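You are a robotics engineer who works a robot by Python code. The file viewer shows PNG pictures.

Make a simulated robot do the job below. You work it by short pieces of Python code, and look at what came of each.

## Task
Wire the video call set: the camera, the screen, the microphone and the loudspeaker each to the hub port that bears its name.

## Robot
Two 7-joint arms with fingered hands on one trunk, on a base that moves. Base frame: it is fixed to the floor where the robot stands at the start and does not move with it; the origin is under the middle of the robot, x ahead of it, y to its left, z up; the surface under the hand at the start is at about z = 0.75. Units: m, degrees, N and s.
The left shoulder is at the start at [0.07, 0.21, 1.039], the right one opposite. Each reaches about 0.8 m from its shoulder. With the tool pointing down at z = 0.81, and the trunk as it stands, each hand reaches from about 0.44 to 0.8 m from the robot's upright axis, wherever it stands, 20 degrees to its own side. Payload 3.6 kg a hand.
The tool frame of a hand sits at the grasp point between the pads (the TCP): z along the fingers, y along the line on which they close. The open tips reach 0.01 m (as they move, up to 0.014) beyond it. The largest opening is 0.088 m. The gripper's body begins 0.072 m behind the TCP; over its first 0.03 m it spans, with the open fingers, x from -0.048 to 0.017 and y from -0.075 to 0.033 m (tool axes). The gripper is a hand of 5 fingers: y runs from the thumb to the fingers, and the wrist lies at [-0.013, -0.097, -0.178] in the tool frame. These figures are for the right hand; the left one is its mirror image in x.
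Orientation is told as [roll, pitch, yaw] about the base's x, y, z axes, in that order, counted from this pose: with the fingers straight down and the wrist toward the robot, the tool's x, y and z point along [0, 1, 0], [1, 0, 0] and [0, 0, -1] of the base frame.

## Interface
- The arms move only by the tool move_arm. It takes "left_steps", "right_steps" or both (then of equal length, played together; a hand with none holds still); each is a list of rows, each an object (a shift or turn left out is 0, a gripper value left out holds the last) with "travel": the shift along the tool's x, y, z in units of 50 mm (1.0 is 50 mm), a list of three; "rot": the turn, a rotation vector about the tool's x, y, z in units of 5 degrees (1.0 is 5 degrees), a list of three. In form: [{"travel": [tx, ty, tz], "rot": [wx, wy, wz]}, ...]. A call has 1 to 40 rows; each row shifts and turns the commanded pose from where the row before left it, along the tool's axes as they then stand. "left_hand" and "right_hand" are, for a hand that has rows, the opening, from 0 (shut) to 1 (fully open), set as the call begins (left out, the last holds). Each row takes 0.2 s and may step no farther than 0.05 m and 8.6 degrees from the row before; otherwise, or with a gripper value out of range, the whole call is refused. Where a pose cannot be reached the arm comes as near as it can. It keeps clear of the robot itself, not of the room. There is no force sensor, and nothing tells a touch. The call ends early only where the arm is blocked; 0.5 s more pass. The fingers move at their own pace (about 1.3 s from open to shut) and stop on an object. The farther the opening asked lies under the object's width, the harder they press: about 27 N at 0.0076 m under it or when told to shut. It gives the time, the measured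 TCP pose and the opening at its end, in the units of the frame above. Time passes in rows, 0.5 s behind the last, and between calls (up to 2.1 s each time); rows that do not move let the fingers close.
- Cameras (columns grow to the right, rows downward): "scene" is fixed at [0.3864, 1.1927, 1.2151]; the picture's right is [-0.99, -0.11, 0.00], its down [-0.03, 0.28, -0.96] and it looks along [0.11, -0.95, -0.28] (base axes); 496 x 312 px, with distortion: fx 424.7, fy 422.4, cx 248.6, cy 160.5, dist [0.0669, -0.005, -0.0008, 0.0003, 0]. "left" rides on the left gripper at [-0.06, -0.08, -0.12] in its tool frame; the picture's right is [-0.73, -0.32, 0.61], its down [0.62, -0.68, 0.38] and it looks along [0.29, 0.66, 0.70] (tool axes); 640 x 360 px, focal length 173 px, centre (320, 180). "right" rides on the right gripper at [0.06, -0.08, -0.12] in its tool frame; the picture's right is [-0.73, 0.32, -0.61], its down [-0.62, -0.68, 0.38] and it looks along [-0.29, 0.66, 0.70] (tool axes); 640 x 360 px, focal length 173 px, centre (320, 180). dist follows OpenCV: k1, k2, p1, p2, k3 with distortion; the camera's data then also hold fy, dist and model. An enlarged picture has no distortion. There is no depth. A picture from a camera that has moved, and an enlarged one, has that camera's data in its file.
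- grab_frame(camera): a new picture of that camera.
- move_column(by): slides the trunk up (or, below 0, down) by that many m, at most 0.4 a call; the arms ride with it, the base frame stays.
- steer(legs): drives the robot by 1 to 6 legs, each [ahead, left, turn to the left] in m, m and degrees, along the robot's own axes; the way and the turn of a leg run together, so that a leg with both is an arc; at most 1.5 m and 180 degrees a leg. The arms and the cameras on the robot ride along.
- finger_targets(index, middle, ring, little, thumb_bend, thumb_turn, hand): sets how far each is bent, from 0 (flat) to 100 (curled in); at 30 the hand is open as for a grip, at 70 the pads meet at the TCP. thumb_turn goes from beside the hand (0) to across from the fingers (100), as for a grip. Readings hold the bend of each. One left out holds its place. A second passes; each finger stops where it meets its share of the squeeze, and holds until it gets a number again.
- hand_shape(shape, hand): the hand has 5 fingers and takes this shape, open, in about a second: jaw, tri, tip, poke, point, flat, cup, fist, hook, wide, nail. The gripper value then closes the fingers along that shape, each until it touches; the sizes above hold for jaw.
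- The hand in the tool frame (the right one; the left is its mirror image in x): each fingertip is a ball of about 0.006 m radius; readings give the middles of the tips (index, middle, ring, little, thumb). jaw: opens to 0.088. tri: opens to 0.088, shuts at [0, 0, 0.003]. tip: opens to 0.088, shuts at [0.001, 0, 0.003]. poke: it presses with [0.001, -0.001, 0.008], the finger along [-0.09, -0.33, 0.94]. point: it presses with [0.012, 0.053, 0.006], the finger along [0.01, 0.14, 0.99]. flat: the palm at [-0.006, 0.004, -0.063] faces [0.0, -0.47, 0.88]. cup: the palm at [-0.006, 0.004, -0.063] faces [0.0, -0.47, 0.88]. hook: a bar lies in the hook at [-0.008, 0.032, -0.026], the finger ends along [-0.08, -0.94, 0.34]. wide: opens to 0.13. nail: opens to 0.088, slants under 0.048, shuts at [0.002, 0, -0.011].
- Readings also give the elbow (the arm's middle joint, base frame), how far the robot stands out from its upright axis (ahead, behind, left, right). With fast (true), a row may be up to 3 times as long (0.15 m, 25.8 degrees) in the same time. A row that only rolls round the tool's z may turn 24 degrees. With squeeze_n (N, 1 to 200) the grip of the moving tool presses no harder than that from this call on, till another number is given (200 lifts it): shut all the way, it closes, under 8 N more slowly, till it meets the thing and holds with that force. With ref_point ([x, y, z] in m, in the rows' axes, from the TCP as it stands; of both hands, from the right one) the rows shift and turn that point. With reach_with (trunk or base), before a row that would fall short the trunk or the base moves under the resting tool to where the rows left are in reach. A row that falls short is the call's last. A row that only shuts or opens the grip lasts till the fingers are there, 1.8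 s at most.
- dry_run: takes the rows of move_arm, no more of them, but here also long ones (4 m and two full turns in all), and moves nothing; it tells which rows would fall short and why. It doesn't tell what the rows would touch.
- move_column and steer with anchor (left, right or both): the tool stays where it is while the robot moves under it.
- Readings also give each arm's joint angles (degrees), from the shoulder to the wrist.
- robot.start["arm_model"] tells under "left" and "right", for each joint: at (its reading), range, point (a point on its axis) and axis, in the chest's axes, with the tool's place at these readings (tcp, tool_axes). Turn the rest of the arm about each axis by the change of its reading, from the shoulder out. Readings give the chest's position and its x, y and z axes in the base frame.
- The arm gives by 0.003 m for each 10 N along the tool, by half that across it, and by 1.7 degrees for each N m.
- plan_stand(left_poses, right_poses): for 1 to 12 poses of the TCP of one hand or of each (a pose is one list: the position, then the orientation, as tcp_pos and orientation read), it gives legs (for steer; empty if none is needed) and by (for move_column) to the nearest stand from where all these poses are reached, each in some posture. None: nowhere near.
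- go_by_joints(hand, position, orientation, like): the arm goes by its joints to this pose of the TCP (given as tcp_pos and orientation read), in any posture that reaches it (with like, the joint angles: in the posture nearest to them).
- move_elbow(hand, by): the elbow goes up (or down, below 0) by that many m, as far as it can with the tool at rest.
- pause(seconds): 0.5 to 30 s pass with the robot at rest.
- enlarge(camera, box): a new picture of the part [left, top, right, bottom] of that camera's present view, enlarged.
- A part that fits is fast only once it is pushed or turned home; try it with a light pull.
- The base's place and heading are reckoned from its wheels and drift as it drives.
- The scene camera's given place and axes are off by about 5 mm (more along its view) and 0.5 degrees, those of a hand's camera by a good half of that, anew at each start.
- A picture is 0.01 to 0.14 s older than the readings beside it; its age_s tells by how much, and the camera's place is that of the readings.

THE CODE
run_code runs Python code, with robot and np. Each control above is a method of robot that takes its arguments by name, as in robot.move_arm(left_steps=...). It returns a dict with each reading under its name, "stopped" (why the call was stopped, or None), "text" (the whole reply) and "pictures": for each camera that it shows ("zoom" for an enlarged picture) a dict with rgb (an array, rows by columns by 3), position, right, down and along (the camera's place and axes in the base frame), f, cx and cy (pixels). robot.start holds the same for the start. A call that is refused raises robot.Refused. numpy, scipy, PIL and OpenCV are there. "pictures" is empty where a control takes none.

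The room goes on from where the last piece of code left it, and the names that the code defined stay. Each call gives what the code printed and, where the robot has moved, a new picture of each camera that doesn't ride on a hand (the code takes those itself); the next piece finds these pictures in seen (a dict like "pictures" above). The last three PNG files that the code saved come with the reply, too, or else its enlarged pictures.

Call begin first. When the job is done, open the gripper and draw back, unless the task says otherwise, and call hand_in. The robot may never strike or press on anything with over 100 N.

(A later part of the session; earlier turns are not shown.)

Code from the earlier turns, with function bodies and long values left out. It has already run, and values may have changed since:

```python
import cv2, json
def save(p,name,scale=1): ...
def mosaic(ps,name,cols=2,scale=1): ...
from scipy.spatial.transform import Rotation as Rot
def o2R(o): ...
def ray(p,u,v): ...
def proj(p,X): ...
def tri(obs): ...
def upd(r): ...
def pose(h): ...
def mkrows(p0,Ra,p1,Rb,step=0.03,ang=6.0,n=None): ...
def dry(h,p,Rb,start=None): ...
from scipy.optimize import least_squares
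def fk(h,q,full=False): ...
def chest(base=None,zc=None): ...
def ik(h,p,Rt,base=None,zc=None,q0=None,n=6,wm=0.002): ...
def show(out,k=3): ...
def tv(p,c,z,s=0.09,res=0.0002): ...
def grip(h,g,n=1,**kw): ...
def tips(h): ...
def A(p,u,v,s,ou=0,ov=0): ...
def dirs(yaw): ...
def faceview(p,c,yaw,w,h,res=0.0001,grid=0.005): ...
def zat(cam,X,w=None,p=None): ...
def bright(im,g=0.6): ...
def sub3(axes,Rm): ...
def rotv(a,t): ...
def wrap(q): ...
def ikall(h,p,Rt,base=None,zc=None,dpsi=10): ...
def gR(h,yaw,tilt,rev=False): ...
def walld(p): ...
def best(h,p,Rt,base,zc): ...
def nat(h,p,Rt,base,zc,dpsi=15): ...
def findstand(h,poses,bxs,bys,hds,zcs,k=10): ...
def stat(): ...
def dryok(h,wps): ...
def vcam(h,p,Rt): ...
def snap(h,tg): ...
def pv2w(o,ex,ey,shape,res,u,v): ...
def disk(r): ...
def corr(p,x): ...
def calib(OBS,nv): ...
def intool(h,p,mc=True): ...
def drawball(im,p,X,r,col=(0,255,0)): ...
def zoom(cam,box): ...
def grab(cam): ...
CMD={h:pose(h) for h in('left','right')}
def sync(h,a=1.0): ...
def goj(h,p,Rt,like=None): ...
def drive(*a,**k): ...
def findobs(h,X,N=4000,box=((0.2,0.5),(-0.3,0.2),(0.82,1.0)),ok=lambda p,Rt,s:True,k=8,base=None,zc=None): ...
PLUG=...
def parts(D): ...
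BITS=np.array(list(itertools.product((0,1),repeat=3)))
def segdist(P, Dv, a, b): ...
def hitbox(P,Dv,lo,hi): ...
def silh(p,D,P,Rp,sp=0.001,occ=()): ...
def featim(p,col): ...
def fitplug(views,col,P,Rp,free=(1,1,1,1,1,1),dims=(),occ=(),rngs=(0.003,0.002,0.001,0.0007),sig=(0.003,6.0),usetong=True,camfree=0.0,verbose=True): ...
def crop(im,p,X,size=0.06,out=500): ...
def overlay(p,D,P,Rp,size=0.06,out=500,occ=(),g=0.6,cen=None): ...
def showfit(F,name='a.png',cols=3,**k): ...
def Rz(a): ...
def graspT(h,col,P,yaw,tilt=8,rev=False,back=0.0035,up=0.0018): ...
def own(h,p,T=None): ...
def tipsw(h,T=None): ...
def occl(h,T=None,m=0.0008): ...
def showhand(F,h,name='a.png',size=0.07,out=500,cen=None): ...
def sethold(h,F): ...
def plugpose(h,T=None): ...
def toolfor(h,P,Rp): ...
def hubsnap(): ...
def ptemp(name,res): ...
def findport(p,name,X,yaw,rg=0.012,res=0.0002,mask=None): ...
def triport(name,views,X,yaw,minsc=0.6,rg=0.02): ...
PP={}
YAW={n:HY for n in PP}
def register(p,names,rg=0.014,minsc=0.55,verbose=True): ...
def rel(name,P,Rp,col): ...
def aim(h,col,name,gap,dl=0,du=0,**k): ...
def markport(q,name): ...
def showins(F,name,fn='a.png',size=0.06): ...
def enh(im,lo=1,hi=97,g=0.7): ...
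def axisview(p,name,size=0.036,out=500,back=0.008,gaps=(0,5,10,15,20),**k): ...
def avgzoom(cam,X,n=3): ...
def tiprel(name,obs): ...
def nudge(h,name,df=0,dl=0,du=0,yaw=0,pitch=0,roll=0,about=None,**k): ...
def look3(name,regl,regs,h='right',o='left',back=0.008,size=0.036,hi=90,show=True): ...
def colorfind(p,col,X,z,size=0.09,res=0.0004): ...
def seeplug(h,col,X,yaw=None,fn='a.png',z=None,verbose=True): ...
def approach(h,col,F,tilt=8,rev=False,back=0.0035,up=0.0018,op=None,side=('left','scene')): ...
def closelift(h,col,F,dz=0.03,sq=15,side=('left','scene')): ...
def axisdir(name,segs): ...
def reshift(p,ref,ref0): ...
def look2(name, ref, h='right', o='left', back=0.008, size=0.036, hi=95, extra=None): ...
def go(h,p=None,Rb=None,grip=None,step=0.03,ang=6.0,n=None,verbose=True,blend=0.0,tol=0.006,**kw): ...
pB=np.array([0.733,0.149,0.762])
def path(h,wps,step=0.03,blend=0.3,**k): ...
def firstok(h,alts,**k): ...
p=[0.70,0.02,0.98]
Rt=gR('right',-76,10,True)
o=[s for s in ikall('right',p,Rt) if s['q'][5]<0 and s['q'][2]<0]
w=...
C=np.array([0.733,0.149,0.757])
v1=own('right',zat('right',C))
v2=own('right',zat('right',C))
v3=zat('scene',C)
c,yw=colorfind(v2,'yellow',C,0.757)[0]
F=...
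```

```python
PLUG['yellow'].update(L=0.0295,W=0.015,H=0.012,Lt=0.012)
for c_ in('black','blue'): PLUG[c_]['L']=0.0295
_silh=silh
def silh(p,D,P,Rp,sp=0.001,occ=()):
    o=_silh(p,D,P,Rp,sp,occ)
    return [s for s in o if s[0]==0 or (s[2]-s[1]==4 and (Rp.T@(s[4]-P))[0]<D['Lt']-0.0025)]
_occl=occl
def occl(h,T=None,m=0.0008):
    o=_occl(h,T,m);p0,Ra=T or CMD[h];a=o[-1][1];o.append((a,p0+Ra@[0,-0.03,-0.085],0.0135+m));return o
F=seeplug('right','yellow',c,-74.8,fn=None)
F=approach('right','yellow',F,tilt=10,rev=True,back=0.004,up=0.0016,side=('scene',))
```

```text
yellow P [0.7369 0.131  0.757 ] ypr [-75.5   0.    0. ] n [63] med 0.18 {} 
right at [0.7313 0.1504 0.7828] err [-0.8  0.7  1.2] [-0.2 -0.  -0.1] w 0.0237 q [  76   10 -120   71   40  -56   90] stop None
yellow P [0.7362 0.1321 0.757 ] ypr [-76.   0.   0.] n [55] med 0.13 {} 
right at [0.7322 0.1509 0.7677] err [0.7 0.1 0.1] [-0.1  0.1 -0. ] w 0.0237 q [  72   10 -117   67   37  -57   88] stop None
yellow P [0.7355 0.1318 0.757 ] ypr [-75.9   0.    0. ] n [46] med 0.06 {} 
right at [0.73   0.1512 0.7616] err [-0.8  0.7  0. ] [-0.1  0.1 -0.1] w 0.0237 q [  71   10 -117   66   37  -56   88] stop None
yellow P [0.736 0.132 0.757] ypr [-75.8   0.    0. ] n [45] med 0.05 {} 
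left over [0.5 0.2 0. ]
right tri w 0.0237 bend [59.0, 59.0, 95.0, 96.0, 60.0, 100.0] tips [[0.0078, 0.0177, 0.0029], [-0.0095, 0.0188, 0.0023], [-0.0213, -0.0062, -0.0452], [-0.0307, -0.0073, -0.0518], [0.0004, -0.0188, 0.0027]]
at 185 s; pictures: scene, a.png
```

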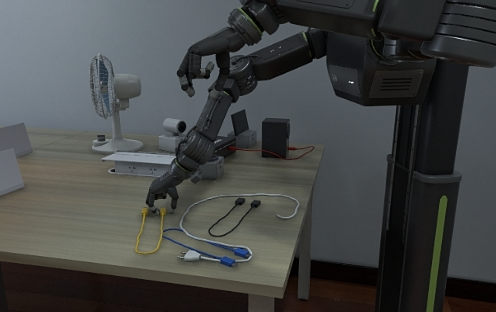

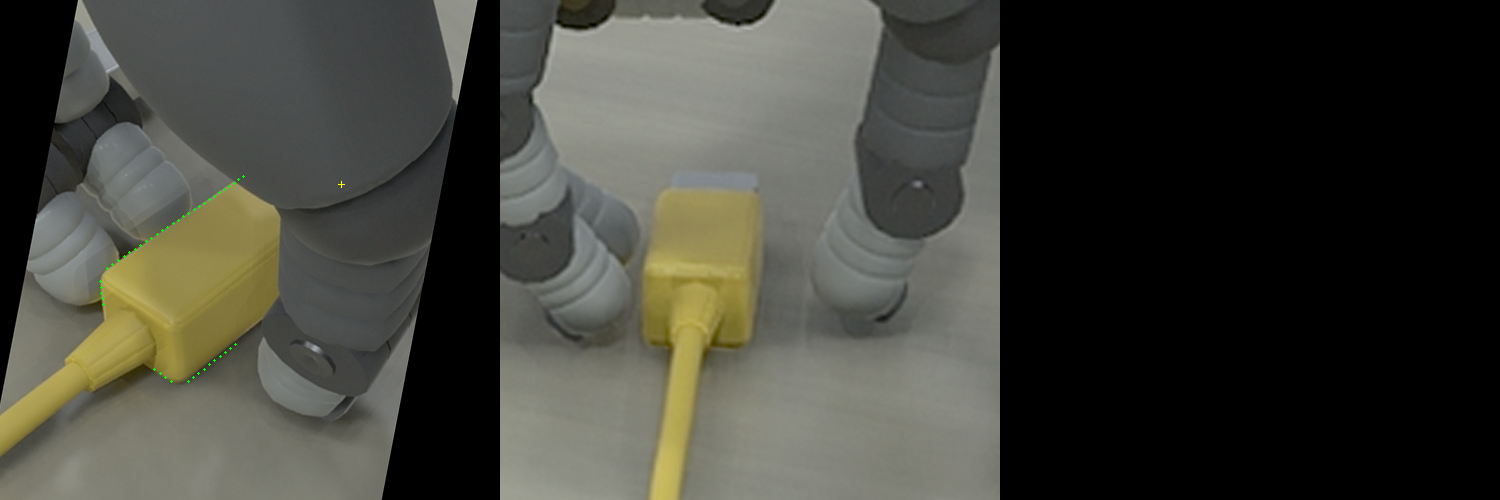

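```python
p0,Ra=CMD['right'];go('right',p0+Ra[:,1]*0.0018+[0,0,0.0003],Ra,n=2)
F['P']=F['P']+Ra[:,1]*0.0018
G=closelift('right','yellow',F,side=('scene',))
```

```text
right at [0.7333 0.1508 0.7615] err [ 0.8 -0.1 -0.4] [-0.1 -0.  -0.1] w 0.0228 q [  71    9 -117   66   37  -56   88] stop None
right at [0.7337 0.1509 0.7915] err [ 1.2 -0.  -0.4] [-0.1  0.1 -0.1] w 0.0112 q [  74   12 -115   72   38  -60   87] stop None
right tri w 0.0112 bend [65.0, 65.0, 100.0, 100.0, 66.0, 100.0] tips [[0.0078, 0.0124, 0.0034], [-0.0082, 0.0127, 0.0027], [-0.021, -0.0043, -0.0548], [-0.0305, -0.0053, -0.0593], [0.0001, -0.0107, 0.003]]
yellow P [0.7359 0.131  0.787 ] ypr [-80.6  -3.5   3. ] n [16 23] med 0.05 {} [ 0.   0.   5.7 -1. ]
hold [-0.019  -0.0016  0.0083]
at 190 s; pictures: scene, a.png
```

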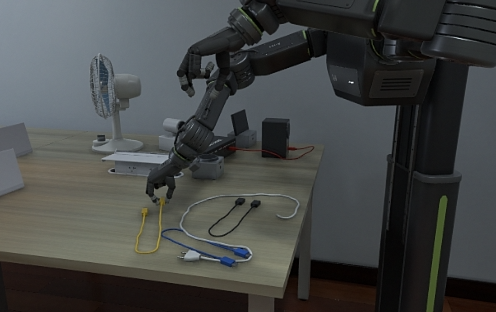

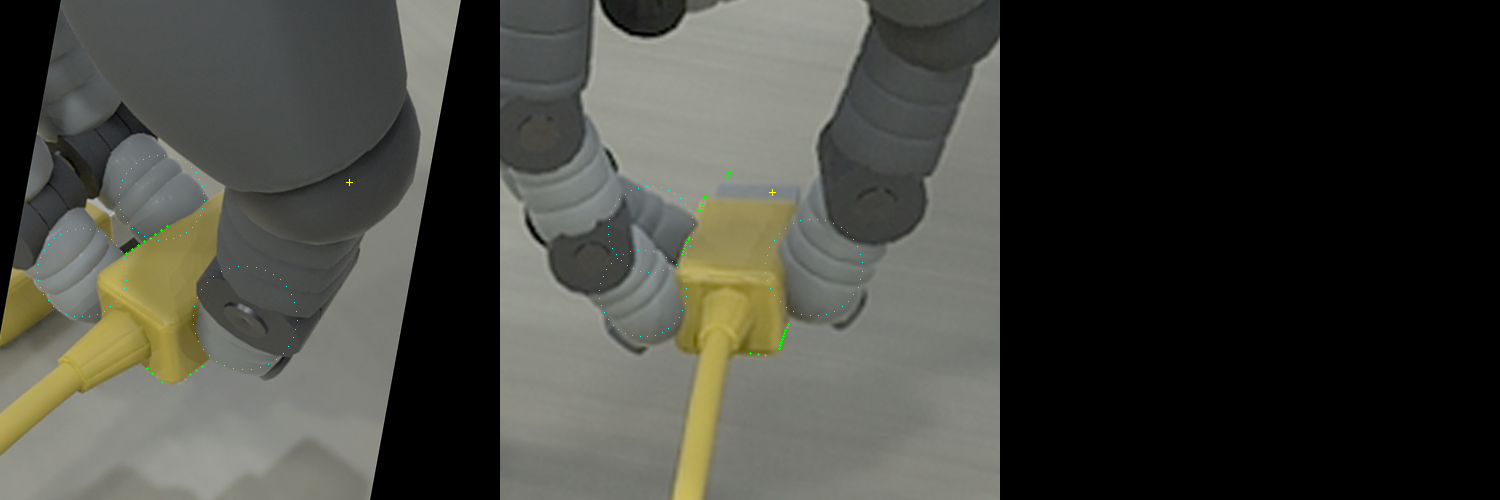

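```python
f8=dirs(-8)[0];Xv=np.array([0.6373,-0.1965,0.7835])
w=[toolfor('right',[0.70,0.06,0.81],Rz(-70)),toolfor('right',[0.61,-0.06,0.81],Rz(-45)),toolfor('right',[0.56,-0.15,0.80],Rz(-15)),toolfor('right',Xv-f8*0.075+[0,0,0.005],Rz(-8))]
print(dryok('right',w+[toolfor('right',Xv+f8*0.006,Rz(-8))]))
VV=[]
for k,(p,Rt) in enumerate(w):
    path('right',[(p,Rt)],step=0.02,blend=0.25)
    if k>=1: upd(robot.pause(seconds=0.5));VV.append(own('right',zat('right',Xv)))
mosaic([bright(faceview(v,Xv,-8,0.1,0.06,0.0002)) for v in VV],'a.png',3);save(grab('right'),'r.png',2)
```

```text
every row is in reach
right at [0.6929 0.0791 0.8156] err [-0.5  0.3 -0.5] [-0.1  0.1  0.2] w 0.0112 q [  80   31 -118   97   34  -54   84] stop None
right at [ 0.5975 -0.0457  0.8162] err [1.4 0.  0.1] [ 0.1 -0.  -0.2] w 0.0112 q [  79   62 -124  122   17  -38   63] stop None
right at [ 0.5397 -0.1461  0.8062] err [-1.1 -1.5  0.1] [ 0.2 -0.1 -0. ] w 0.0112 q [  93   81 -145  120   70  -12  -26] stop None
right at [ 0.5431 -0.1813  0.7939] err [-0.2  1.7 -0.7] [-0.   0.2 -0.1] w 0.0112 q [  89   84 -141  113  113  -17  -78] stop None
at 199 s; pictures: scene, a.png, r.png
```

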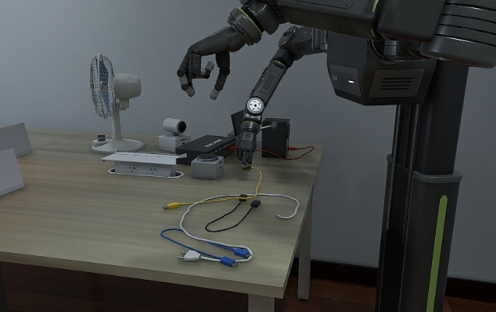

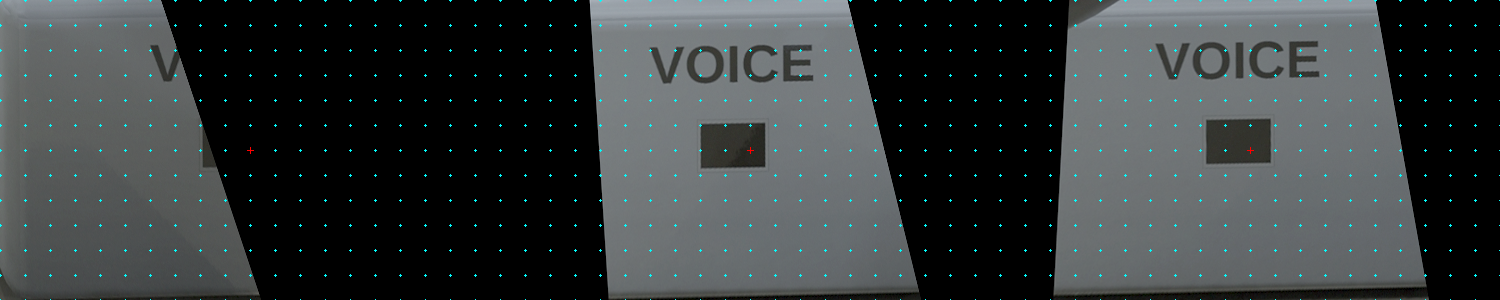

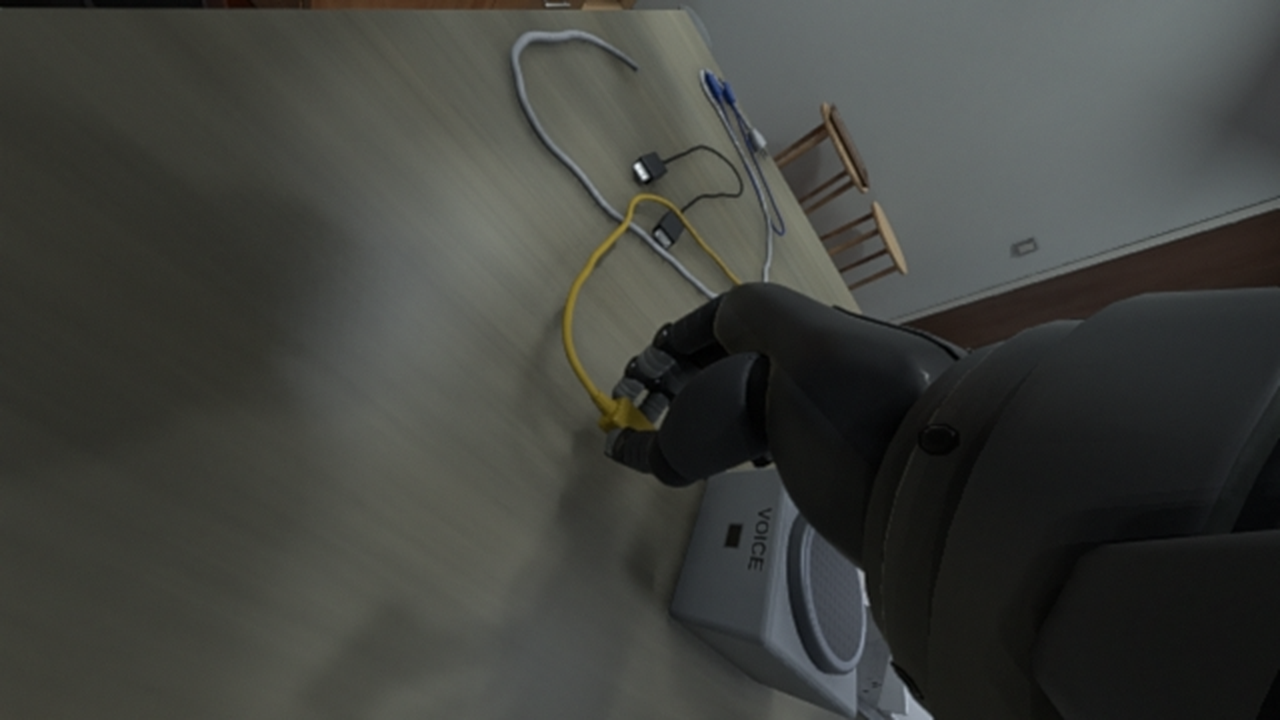

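```python
YAW['voice']=-7.0;PP['voice']=triport('voice',VV[1:],Xv,-7)
HS=np.array([[0.007,0.017,0.003,.007],[-0.007,0.017,0.003,.007],[0.008,0.026,-0.011,.008],[-0.007,0.026,-0.011,.008],[0.01,0.036,-0.031,.008],[-0.007,0.036,-0.031,.008],[0.011,0.032,-0.05,.008],[0.012,0.028,-0.07,.009],[-0.007,0.028,-0.07,.009],
 [-0.023,0.027,-0.07,.009],[-0.022,0.025,-0.033,.008],[-0.021,0.0,-0.036,.0075],[-0.039,0.026,-0.068,.009],[-0.034,0.021,-0.04,.008],[-0.032,0.002,-0.042,.0075],
 [0,-0.018,0.002,.0075],[0,-0.027,-0.018,.009],[0,-0.035,-0.045,.011],[0,-0.032,-0.062,.014],[0,-0.03,-0.08,.016],[0,0.005,-0.087,.017],[-0.028,0.005,-0.087,.017],[-0.002,-0.022,-0.103,.022],[-0.024,-0.022,-0.103,.022],
 [-0.013,-0.052,-0.123,.036],[-0.013,-0.075,-0.15,.04],[-0.013,-0.097,-0.178,.05],[0.062,-0.085,-0.127,.016],[0.035,-0.07,-0.122,.01]])
def spheres(h,p,Rt,s=None):
    L_=HS[:,:3]*([1,1,1] if h=='right' else [-1,1,1]);X=np.array(p)+L_@Rt.T;r=HS[:,3]
    if s is not None:
        t=np.linspace(0.1,1,7)[:,None];X=np.vstack([X,s['wrist']+t*(s['elbow']-s['wrist'])]);r=np.r_[r,np.linspace(0.05,0.065,7)]
    return X,r
def segclear(X,r,a,b):
    d=b-a;t=np.clip((X-a)@d/(d@d),0,1);return np.min(np.linalg.norm(a+t[:,None]*d-X,axis=1)-r)
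SC=np.array([0.3864,1.1927,1.2151])
def mkok(name,Trs,az=(25,42),el=(8,35),zmin=0.80,clear=0.04,los=True,h='left',o='right'):
    X0=PP[name];oth=[spheres(o,*T) for T in Trs];OX=np.vstack([a for a,b in oth]);Or=np.concatenate([b for a,b in oth])
    def ok(p,Rt,s):
        c=vcam(h,p,Rt)['position'];d=Rz(YAW[name]).T@(c-X0);a=np.degrees(np.arctan2(-d[0],d[1]));e=np.degrees(np.arcsin(d[2]/np.linalg.norm(d)))
        if not(az[0]<a<az[1] and el[0]<e<el[1]): return False
        X,r=spheres(h,p,Rt,s)
        if np.min(X[:,2]-r)<zmin: return False
        if los and segclear(X,r,SC,X0)<0.02: return False
        return np.min(np.linalg.norm(X[:,None]-OX[None],axis=2)-r[:,None]-Or[None])>clear
    return ok
ob=findobs('left',PP['voice'],15000,box=((0.45,0.72),(-0.1,0.2),(0.82,1.02)),ok=mkok('voice',[CMD['right'],toolfor('right',PP['voice'],Rz(-7))],zmin=0.81))
```

```text
voice [ 0.6409 -0.1929  0.7825] [0.0003, 0.0003] [0.98, 0.98]
0.276 [ 0.67  -0.029  0.903] [ 38. -19. -65.] cam [0.52 0.01 0.93] [437.  86.] [ 52.   3. -87.  89.  -2. -42.  23.] elb [0.4  0.32 1.03]
0.291 [ 0.664 -0.008  0.895] [ -6. -49. -32.] cam [0.52 0.03 0.92] [515. 193.] [ 42.  12. -83.  86. -54. -21. 103.] elb [0.35 0.36 0.99]
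0.292 [ 0.681 -0.014  0.881] [ 11. -35. -55.] cam [0.54 0.04 0.92] [461. 137.] [ 47.   8. -80.  81.  14. -16.  26.] elb [0.38 0.35 1.01]
0.293 [ 0.649 -0.038  0.947] [ 22. -51. -59.] cam [0.5  0.01 0.94] [536. 202.] [ 47.  11. -87.  94. -49. -27.  83.] elb [0.37 0.36 1.01]
0.295 [ 0.689 -0.02   0.907] [ 25. -38. -70.] cam [0.55 0.05 0.92] [478. 134.] [ 48.   9. -80.  80.  14.  -9.  16.] elb [0.38 0.35 1.02]
0.298 [ 0.627 -0.074  0.978] [ 33. -60. -87.] cam [0.51 0.02 0.94] [540. 285.] [  67.    7. -109.   87.  -90.  -34.  141.] elb [0.43 0.35 1.09]
0.299 [0.701 0.03  0.9  ] [ 15. -29. -40.] cam [0.55 0.04 0.95] [554.  71.] [ 51.  10. -82.  88.  -1. -39.  47.] elb [0.39 0.36 1.03]
0.299 [0.656 0.002 0.89 ] [  2. -51. -40.] cam [0.51 0.05 0.9 ] [505. 174.] [ 40.  14. -82.  87. -64. -20. 107.] elb [0.34 0.37 0.99]
at 199 s; pictures: none, as the robot has not moved
```

```python
p,o=[0.68,0.0,0.91],[12,-36,-42];print(proj(vcam('left',p,o2R(o)),PP['voice']),vcam('left',p,o2R(o))['position'])
firstok('left',[[([0.66,0.2,1.0],[5,-25,-20]),(p,o)]]);stat()
aim('right','yellow','voice',0.03,step=0.015);upd(robot.pause(seconds=0.5))
cen=PP['voice']-f8*0.035
a=zat('left',cen,160);b=zat('scene',cen);d=own('right',zat('right',cen,130))
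mosaic([crop(bright(v['rgb']),v,cen+[0,0,0.012],0.11,530) for v in(d,a,b)],'a.png',3)
```

```text
[[528.1306 131.2386]] [0.5301 0.0224 0.9478]
left at [0.659  0.1978 1.    ] err [-1.  -2.2  0. ] [0.  0.1 0.2] w 0.0246 q [ 70  40 -87 119  17 -54  64] stop None
left at [0.6789 0.0017 0.9084] err [-1.1  1.7 -1.6] [-0.  -0.1 -0.1] w 0.0246 q [ 55  11 -91  92 -16 -37  68] stop None
left [0.6789, 0.0017, 0.9084] [12.1, -36.1, -42.2] q [54.8, 10.8, -90.9, 92.2, -16.0, -37.1, 67.8] elb [0.3955, 0.3627, 1.0406] w 0.0246
right [0.5434, -0.1815, 0.7935] [-6.1, 2.5, 86.6] q [89.6, 84.0, -141.0, 113.0, 112.7, -17.0, -77.4] elb [0.3941, -0.4113, 1.1945] w 0.0106
base [0.1507, 0.0513, 14.9] chest [0.15, 0.0507, 1.2178] t 203.9
right at [ 0.5802 -0.186   0.7879] err [ 0.7 -0.9 -0.6] [0.2 0.  0.1] w 0.0106 q [  81   80 -130  105  125  -21  -88] stop None
at 206 s; pictures: scene, a.png
```

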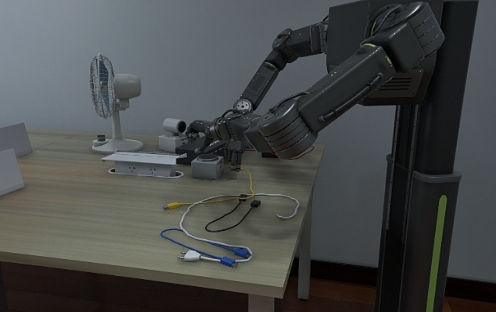

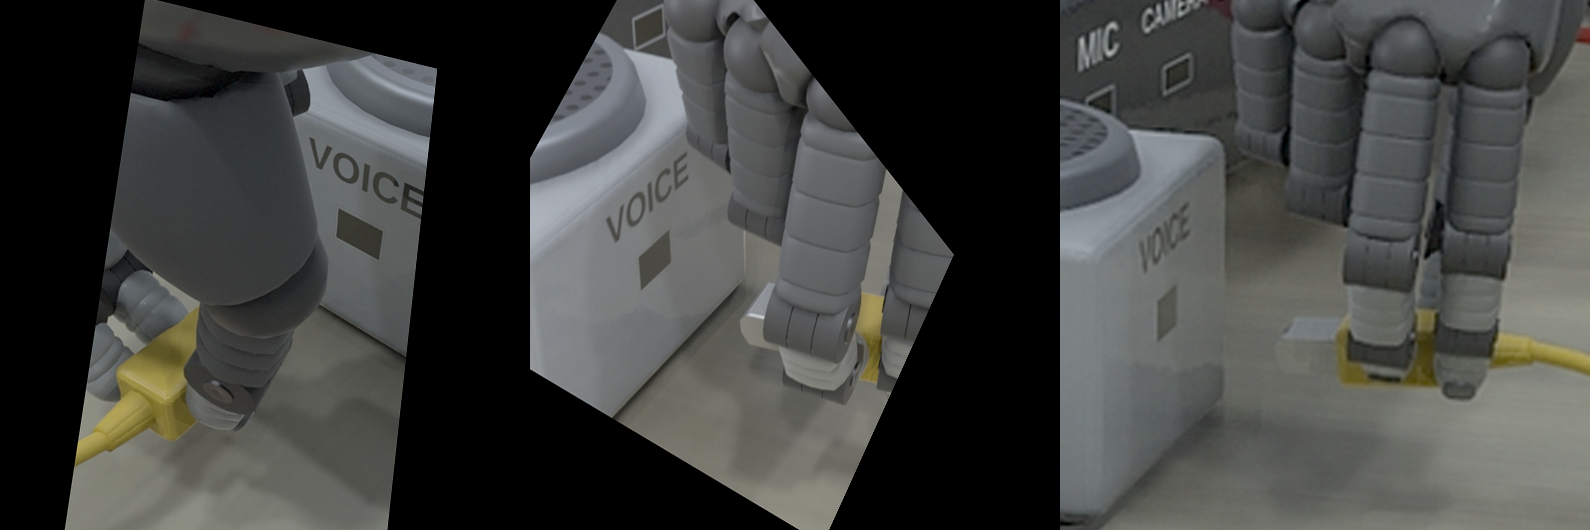

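```python
def views3(name,h='right',o='left',cen=None,regown=False,regs=None,rg=0.014):
    cen=PP[name]-dirs(YAW[name])[0]*0.015 if cen is None else cen;regs=regs or [name];V=[]
    v=own(h,zat(h,cen));V.append((register(v,regs,rg=0.006) or v) if regown else v)
    for c in(o,'scene'):
        if c: z=zat(c,cen);V.append(register(z,regs,rg=rg) or z)
    return V
V=views3('voice',cen=PP['voice']-f8*0.03,regown=True)
P,Rp=plugpose('right');oc=occl('right',m=-0.001)
F=fitplug(V,'yellow',P,Rz(-7),occ=oc,sig=(0.003,4),rngs=(0.003,0.002,0.001,0.0007));rel('voice',F['P'],F['R'],'yellow')
mosaic([markport(overlay(p,F['D'],F['P'],F['R'],0.06,530,oc,cen=F['P']-f8*0.008,g=0.7),'voice') for p in F['views']],'a.png',3)
```

```text
right shift [ 0.8 -1.   0.4] spread [0. 0. 0.] [0.95]
left shift [-0.7  0.8 -1.5] spread [0. 0. 0.] [0.97]
scene shift [ 0.5 -0.3  1.4] spread [0. 0. 0.] [0.95]
yellow P [ 0.6009 -0.1891  0.7841] ypr [-12.1 -11.9 -13.9] n [14  4 22] med 0.10 {} 
voice tip(f,l,u) mm [-28.54  -2.22   4.13] face [-40.24  -1.18   1.66] ypr [ -5.1 -11.9 -13.9]
at 206 s; pictures: a.png
```

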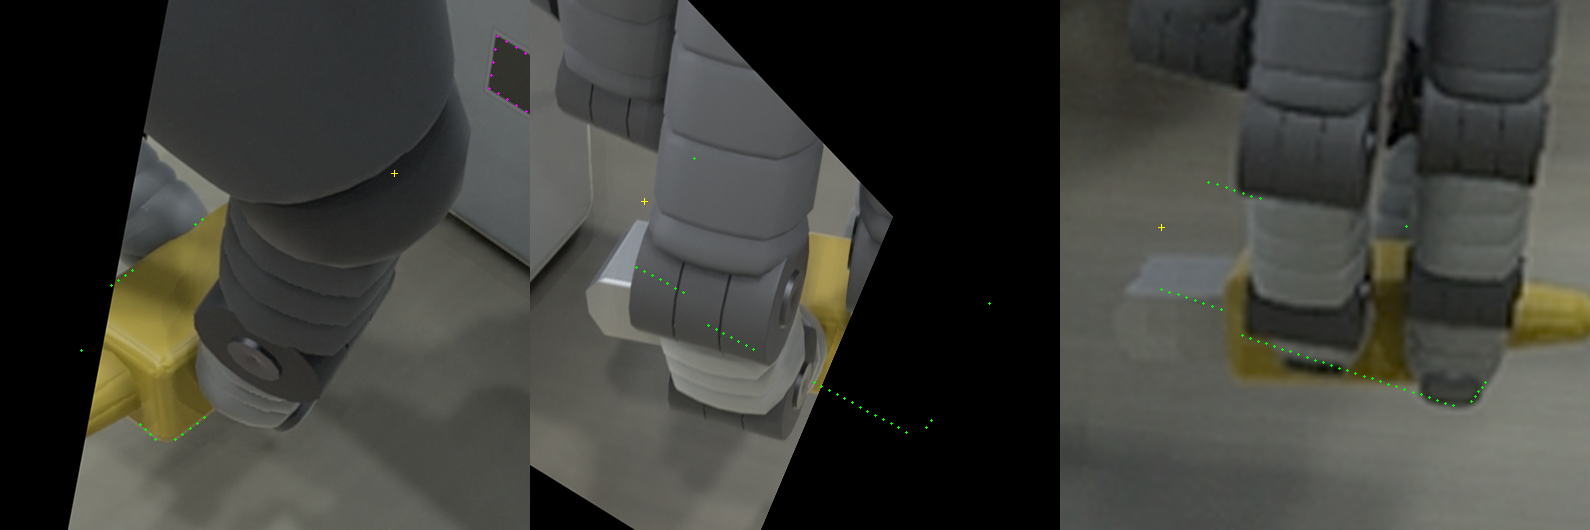

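```python
tips('right')
def crops(V,cen,size=0.04,out=530,fn='a.png',hi=99):
    Q=[]
    for v in V:
        q=crop(v['rgb'],v,cen,size,out);q['rgb']=enh(q['rgb'],0.5,hi,0.75);Q.append(q)
    if fn: mosaic(Q,fn,3)
    return Q
c0=PP['voice']-f8*0.066;c1=PP['voice']-f8*0.036
vo=own('right',zat('right',c0));vo['position']=V[0]['position']
Q=crops([vo],c0,fn=None)+crops(V[1:],c1,fn=None);mosaic(Q,'a.png',3)
```

```text
right tri w 0.0106 bend [65.0, 66.0, 100.0, 100.0, 66.0, 100.0] tips [[0.0065, 0.0109, 0.0031], [-0.0076, 0.0115, 0.0026], [-0.0209, -0.0036, -0.0549], [-0.0305, -0.0053, -0.0593], [0.0003, -0.011, 0.0016]]
at 206 s; pictures: a.png
```

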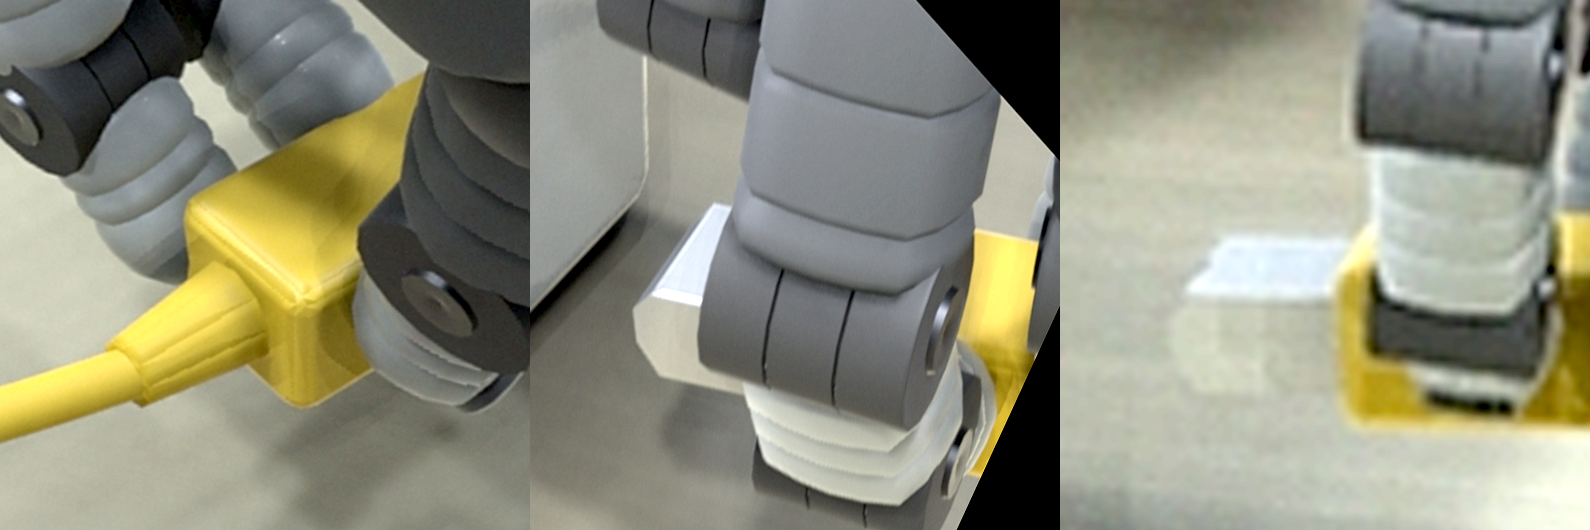

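```python
def ptfit(name,col,pts,P0,R0_,sig=(0.005,5),freecam=(),fs=0.001):
    # pts: (view, u, v, model point[, weight])
    vs=list({id(p[0]):p[0] for p in pts}.values());fc=[id(v) for v in freecam]
    def f(x):
        P=P0+x[:3];Rp=R0_@Rot.from_rotvec(x[3:6]).as_matrix();r=[]
        for q in pts:
            o,d=ray(q[0],q[1],q[2]);w=q[4] if len(q)>4 else 1
            if id(q[0]) in fc: k=fc.index(id(q[0]));o=o+x[6+3*k:9+3*k]
            v=P+Rp@np.array(q[3])/1000-o;r+=list((v-d*(v@d))/0.0002*w)
        return np.r_[r,x[:3]/sig[0],x[3:6]/np.radians(sig[1]),x[6:]/fs]
    s=least_squares(f,np.zeros(6+3*len(fc)),x_scale=0.001);P=P0+s.x[:3];Rp=R0_@Rot.from_rotvec(s.x[3:6]).as_matrix()
    sd=np.sqrt(np.diag(np.linalg.inv(s.jac.T@s.jac)))
    print('res mm',np.round(np.linalg.norm(s.fun[:3*len(pts)].reshape(-1,3),axis=1)*0.2,2),'sd rpy',np.round(np.degrees(sd[3:6]),1));rel(name,P,Rp,col);return P,Rp
S_=10.3
pts=[(Q[1],185,204,[S_,-6,4]),(Q[1],122,291,[S_,6,4]),(Q[1],130,374,[S_,6,-4]),(Q[2],166,238,[S_,-6,4]),(Q[2],130,294,[S_,6,4]),(Q[2],132,390,[S_,6,-4],.5),
 (Q[0],186,209,[-29.1,7.1,5.6],.6),(Q[0],301,301,[-29.1,-7.1,5.6],.6),(Q[0],298,408,[-29.1,-7.1,-5.6],.6),(Q[0],127,373,[-39.5,0,0],.5),(Q[2],290,423,[-0.5,7.1,-5.6],.5)]
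P,Rp=ptfit('voice','yellow',pts,plugpose('right')[0],Rz(-7))
def wire(q,col,P,Rp,c=(0,200,0)):
    D=PLUG[col];im=q['rgb'].copy()
    for lo,hi in(([-D['L'],-D['W']/2,-D['H']/2],[0,D['W']/2,D['H']/2]),([0,-D['w']/2,-D['h']/2],[D['Lt']-0.0017,D['w']/2,D['h']/2])):
        V_=np.array(lo)+BITS*(np.array(hi)-lo);uv=proj(q,P+V_@Rp.T)
        for i in range(8):
            for ax in range(3):
                if not BITS[i][ax]: cv2.line(im,tuple(np.round(uv[i]*4).astype(int).tolist()),tuple(np.round(uv[i+(4,2,1)[ax]]*4).astype(int).tolist()),c,1,cv2.LINE_AA,2)
    r=dict(q);r['rgb']=im;return r
mosaic([wire(q,'yellow',P,Rp) for q in Q],'a.png',3)
```

```text
res mm [0.44 0.5  0.43 0.62 0.36 0.14 0.48 0.27 0.45 0.45 0.71] sd rpy [0.9 0.5 0.5]
voice tip(f,l,u) mm [-26.21   2.74  -3.79] face [-38.2    2.35  -3.79] ypr [ 1.9 -0.  -4.3]
at 206 s; pictures: a.png
```

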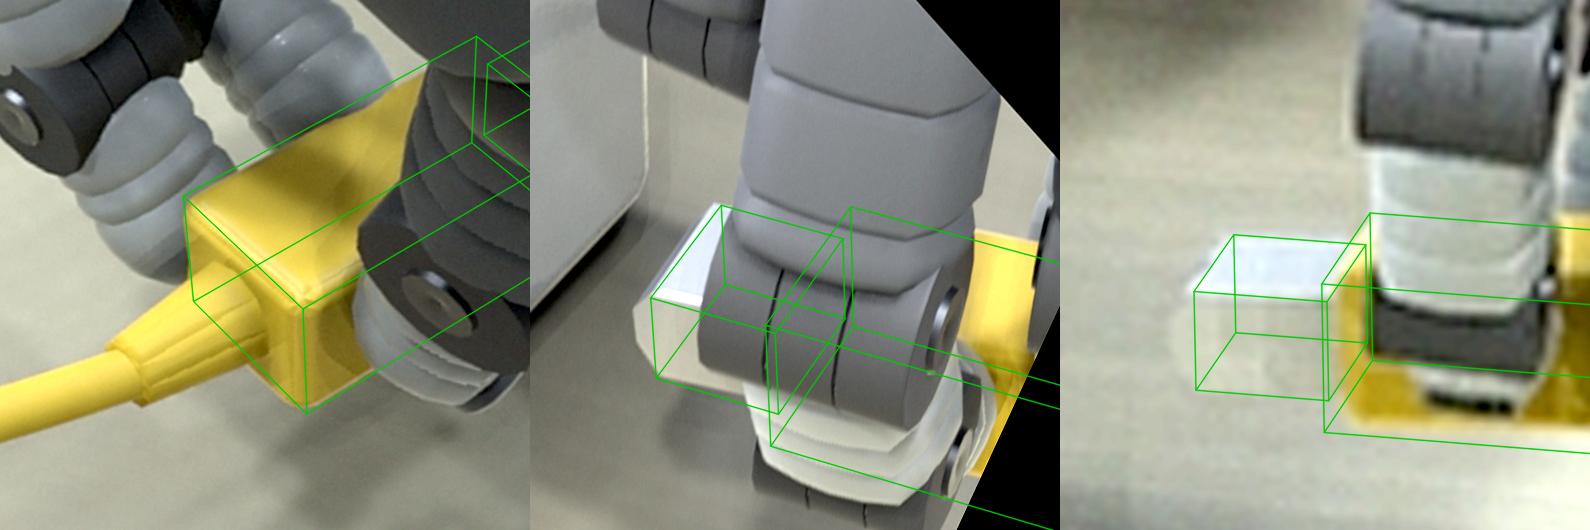

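```python
def ptfit(name,col,pts,P0,R0_,sig=(0.005,5),freecam=(),fs=0.001,lines=(),verbose=True):
    # pts: (view,u,v,model point mm[,w]); lines: (view,(u,v),(u,v),model axis index) direction only
    fc=[id(v) for v in freecam]
    def f(x):
        P=P0+x[:3];Rp=R0_@Rot.from_rotvec(x[3:6]).as_matrix();r=[]
        for q in pts:
            o,d=ray(q[0],q[1],q[2]);w=q[4] if len(q)>4 else 1
            if id(q[0]) in fc: k=fc.index(id(q[0]));o=o+x[6+3*k:9+3*k]
            v=P+Rp@np.array(q[3])/1000-o;r+=list((v-d*(v@d))/0.0002*w)
        for q,a,b,ax in lines:
            n=np.cross(ray(q,*a)[1],ray(q,*b)[1]);n/=np.linalg.norm(n);r.append(n@Rp[:,ax]*np.hypot(a[0]-b[0],a[1]-b[1])/2.0)
        return np.r_[r,x[:3]/sig[0],x[3:6]/np.radians(sig[1]),x[6:]/fs]
    s=least_squares(f,np.zeros(6+3*len(fc)),x_scale=0.001);P=P0+s.x[:3];Rp=R0_@Rot.from_rotvec(s.x[3:6]).as_matrix()
    sd=np.sqrt(np.diag(np.linalg.inv(s.jac.T@s.jac)));n=3*len(pts)
    print('res mm',np.round(np.linalg.norm(s.fun[:n].reshape(-1,3),axis=1)*0.2,2),'lines',np.round(s.fun[n:n+len(lines)],1),'sd rpy',np.round(np.degrees(sd[3:6]),1),'cam',np.round(s.x[6:]*1000,1));rel(name,P,Rp,col);return P,Rp
S_=11.3;PLUG['yellow']['Lt']=0.013
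pts=[(Q[1],185,204,[S_,-6,4]),(Q[1],122,291,[S_,6,4]),(Q[1],130,374,[S_,6,-4]),(Q[2],166,238,[S_,-6,4]),(Q[2],130,294,[S_,6,4]),(Q[2],132,390,[S_,6,-4],.5),
 (Q[0],186,209,[-29.1,7.1,5.6],.6),(Q[0],301,301,[-29.1,-7.1,5.6],.6),(Q[0],298,408,[-29.1,-7.1,-5.6],.6),(Q[0],127,373,[-39.5,0,0],.5),(Q[2],290,423,[-0.5,7.1,-5.6],.5)]
lines=[(Q[2],(130,294),(275,297),0),(Q[2],(295,422),(528,428),0),(Q[1],(130,374),(213,393),0),(Q[1],(445,231),(500,240),0),(Q[0],(195,197),(425,72),0),(Q[1],(185,204),(122,291),1),(Q[0],(195,218),(295,297),1),(Q[1],(122,291),(130,374),2)]
P,Rp=ptfit('voice','yellow',pts,plugpose('right')[0],Rz(-7),lines=lines,freecam=[Q[0]],fs=0.0015)
mosaic([wire(q,'yellow',P,Rp) for q in Q],'a.png',3)
```

```text
res mm [0.25 0.26 0.1  0.15 0.05 0.22 0.34 0.29 0.14 0.16 0.09] lines [-0.1  0.2 -0.  -1.1 -0.4 -0.8 -2.7  0.7] sd rpy [0.8 0.3 0.4] cam [ 0.8 -1.8  0. ]
voice tip(f,l,u) mm [-25.6    1.71  -4.47] face [-38.56   0.85  -3.89] ypr [ 3.8  2.6 -4.3]
at 206 s; pictures: a.png
```

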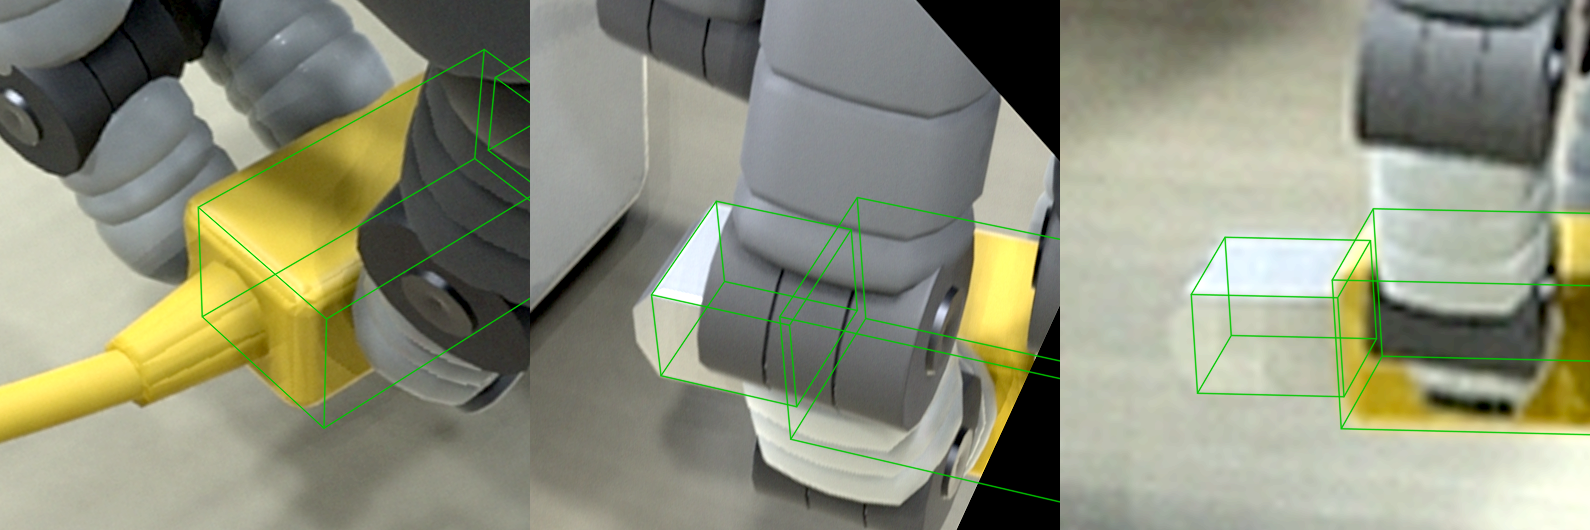

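```python
sethold('right',dict(P=P,R=Rp))
aim('right','yellow','voice',0.012,step=0.006);aim('right','yellow','voice',0.005,step=0.004);upd(robot.pause(seconds=0.5))
V=views3('voice',cen=PP['voice']-f8*0.01);ref=V[1:]
def ideal(q,col,name,gap):
    f,l,u=dirs(YAW[name]);return markport(wire(q,col,PP[name]-f*(gap+PLUG[col]['Lt']),Rz(YAW[name])),name)
Q=crops(V,PP['voice']-f8*0.01,fn=None)
mosaic([ideal(q,'yellow','voice',0.005) for q in Q],'a.png',3)
```

```text
hold [-0.0221 -0.0009  0.0125]
right at [ 0.5935 -0.1868  0.7908] err [ 0.9 -0.2 -0.6] [0.3 0.1 0.1] w 0.0106 q [  74   81 -123  104  139  -18 -102] stop None
right at [ 0.6013 -0.1879  0.7918] err [ 1.8 -0.4  0.4] [0.3 0.  0.1] w 0.0106 q [  74   80 -122  102  140  -19 -102] stop None
left shift [-0.7  0.7 -1.4] spread [0. 0. 0.] [0.65]
scene shift [ 0.4 -0.4  1.5] spread [0. 0. 0.] [0.83]
at 208 s; pictures: scene, a.png
```

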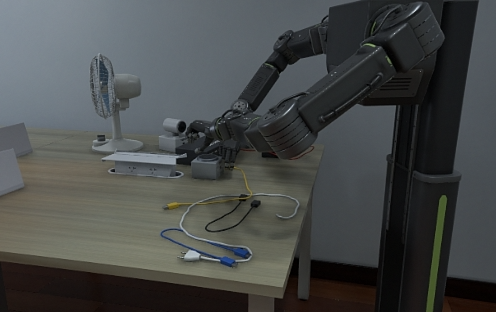

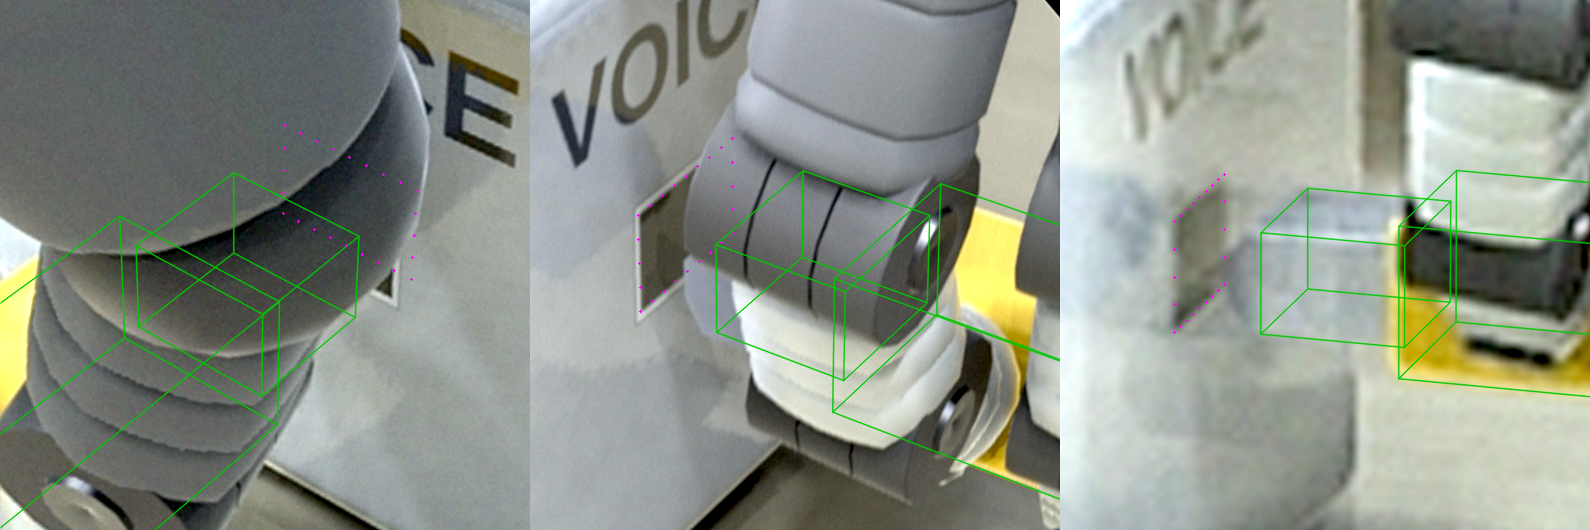

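```python
def lookr(name,ref,col,gap,size=0.04,back=0.01,h='right',drawown=True,hi=99):
    cen=PP[name]-dirs(YAW[name])[0]*back;V=[own(h,zat(h,cen))]
    for r in ref:
        z=zat(r['cam'],cen)
        for k in('position','right','down','along'): z[k]=r[k]
        V.append(z)
    Q=crops(V,cen,size,fn=None,hi=hi)
    mosaic([ideal(q,col,name,gap) if (k or drawown) else q for k,q in enumerate(Q)],'a.png',3);return V,Q
nudge('right','voice',df=2,du=0.45,dl=-0.2,n=2)
nudge('right','voice',df=6,n=5,tol=0.02);upd(robot.pause(seconds=0.5))
V,Q=lookr('voice',ref,'yellow',-0.004,drawown=False)
```

```text
right at [ 0.6021 -0.1885  0.791 ] err [ 0.6 -0.6 -0.9] [0.3 0.  0.1] w 0.0098 q [  74   80 -122  102  140  -19 -102] stop None
right at [ 0.6076 -0.1894  0.7912] err [ 0.2 -0.8 -0.7] [0.3 0.1 0.1] w 0.01 q [  74   80 -122  101  141  -20 -102] stop None
at 211 s; pictures: scene, a.png
```

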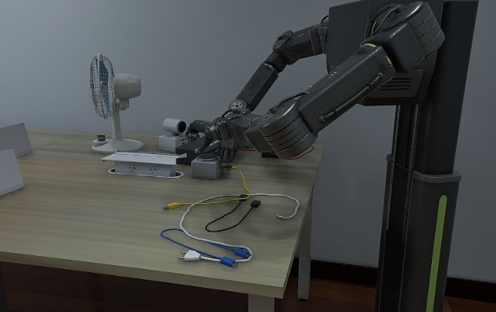

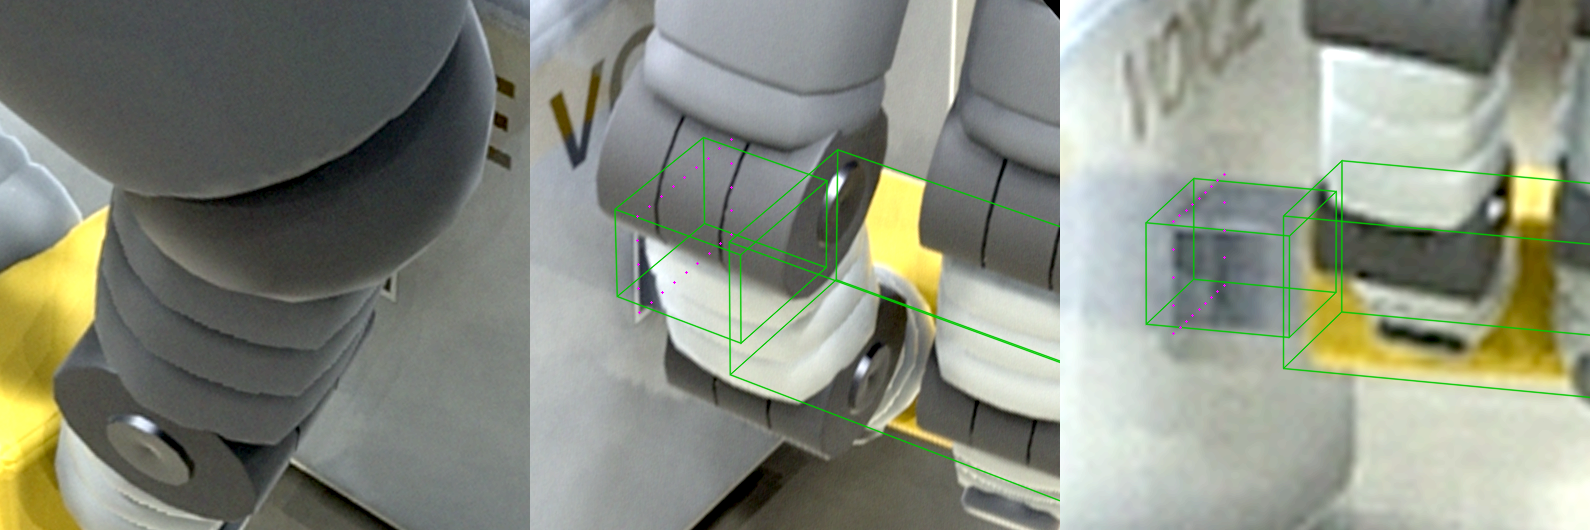

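```python
nudge('right','voice',df=7,n=6,tol=0.02);upd(robot.pause(seconds=0.5))
V,Q=lookr('voice',ref,'yellow',-0.013,size=0.05,drawown=False);tips('right')
```

```text
right at [ 0.6136 -0.1892  0.7915] err [-0.8  0.3 -0.4] [0.3 0.1 0.1] w 0.01 q [  73   79 -121   99  142  -21 -103] stop None
right tri w 0.01 bend [65.0, 66.0, 100.0, 100.0, 66.0, 100.0] tips [[0.0091, 0.0115, 0.0025], [-0.0072, 0.0107, 0.0033], [-0.0209, -0.0036, -0.0549], [-0.0305, -0.0053, -0.0593], [0.001, -0.0112, 0.0022]]
at 213 s; pictures: scene, a.png
```

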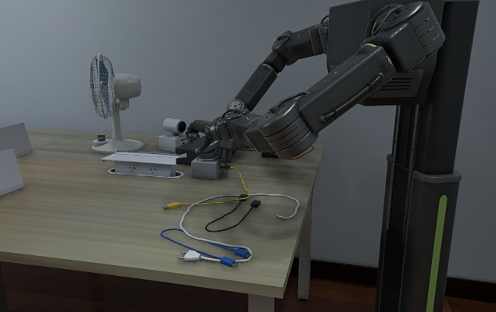

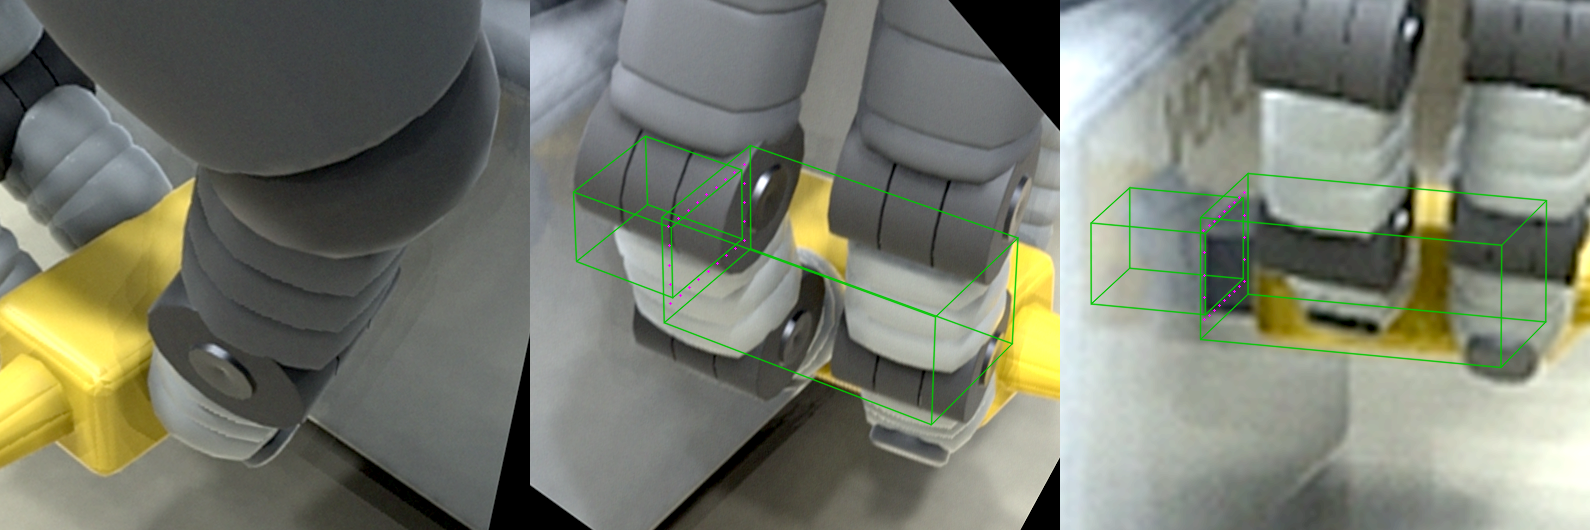

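```python
nudge('right','voice',df=5,du=-0.6,n=5,tol=0.02);upd(robot.pause(seconds=0.5))
V,Q=lookr('voice',ref,'yellow',-0.013,size=0.05,drawown=False);tips('right')
```

```text
right at [ 0.6169 -0.1898  0.7902] err [-2.5  0.3 -1.1] [0.3 0.2 0.1] w 0.0099 q [  73   78 -120   98  142  -22 -103] stop None
right tri w 0.0099 bend [65.0, 66.0, 100.0, 100.0, 66.0, 100.0] tips [[0.0091, 0.0115, 0.0025], [-0.0072, 0.0107, 0.0033], [-0.0209, -0.0036, -0.0549], [-0.0305, -0.0053, -0.0593], [0.0008, -0.0104, 0.0025]]
at 214 s; pictures: scene, a.png
```

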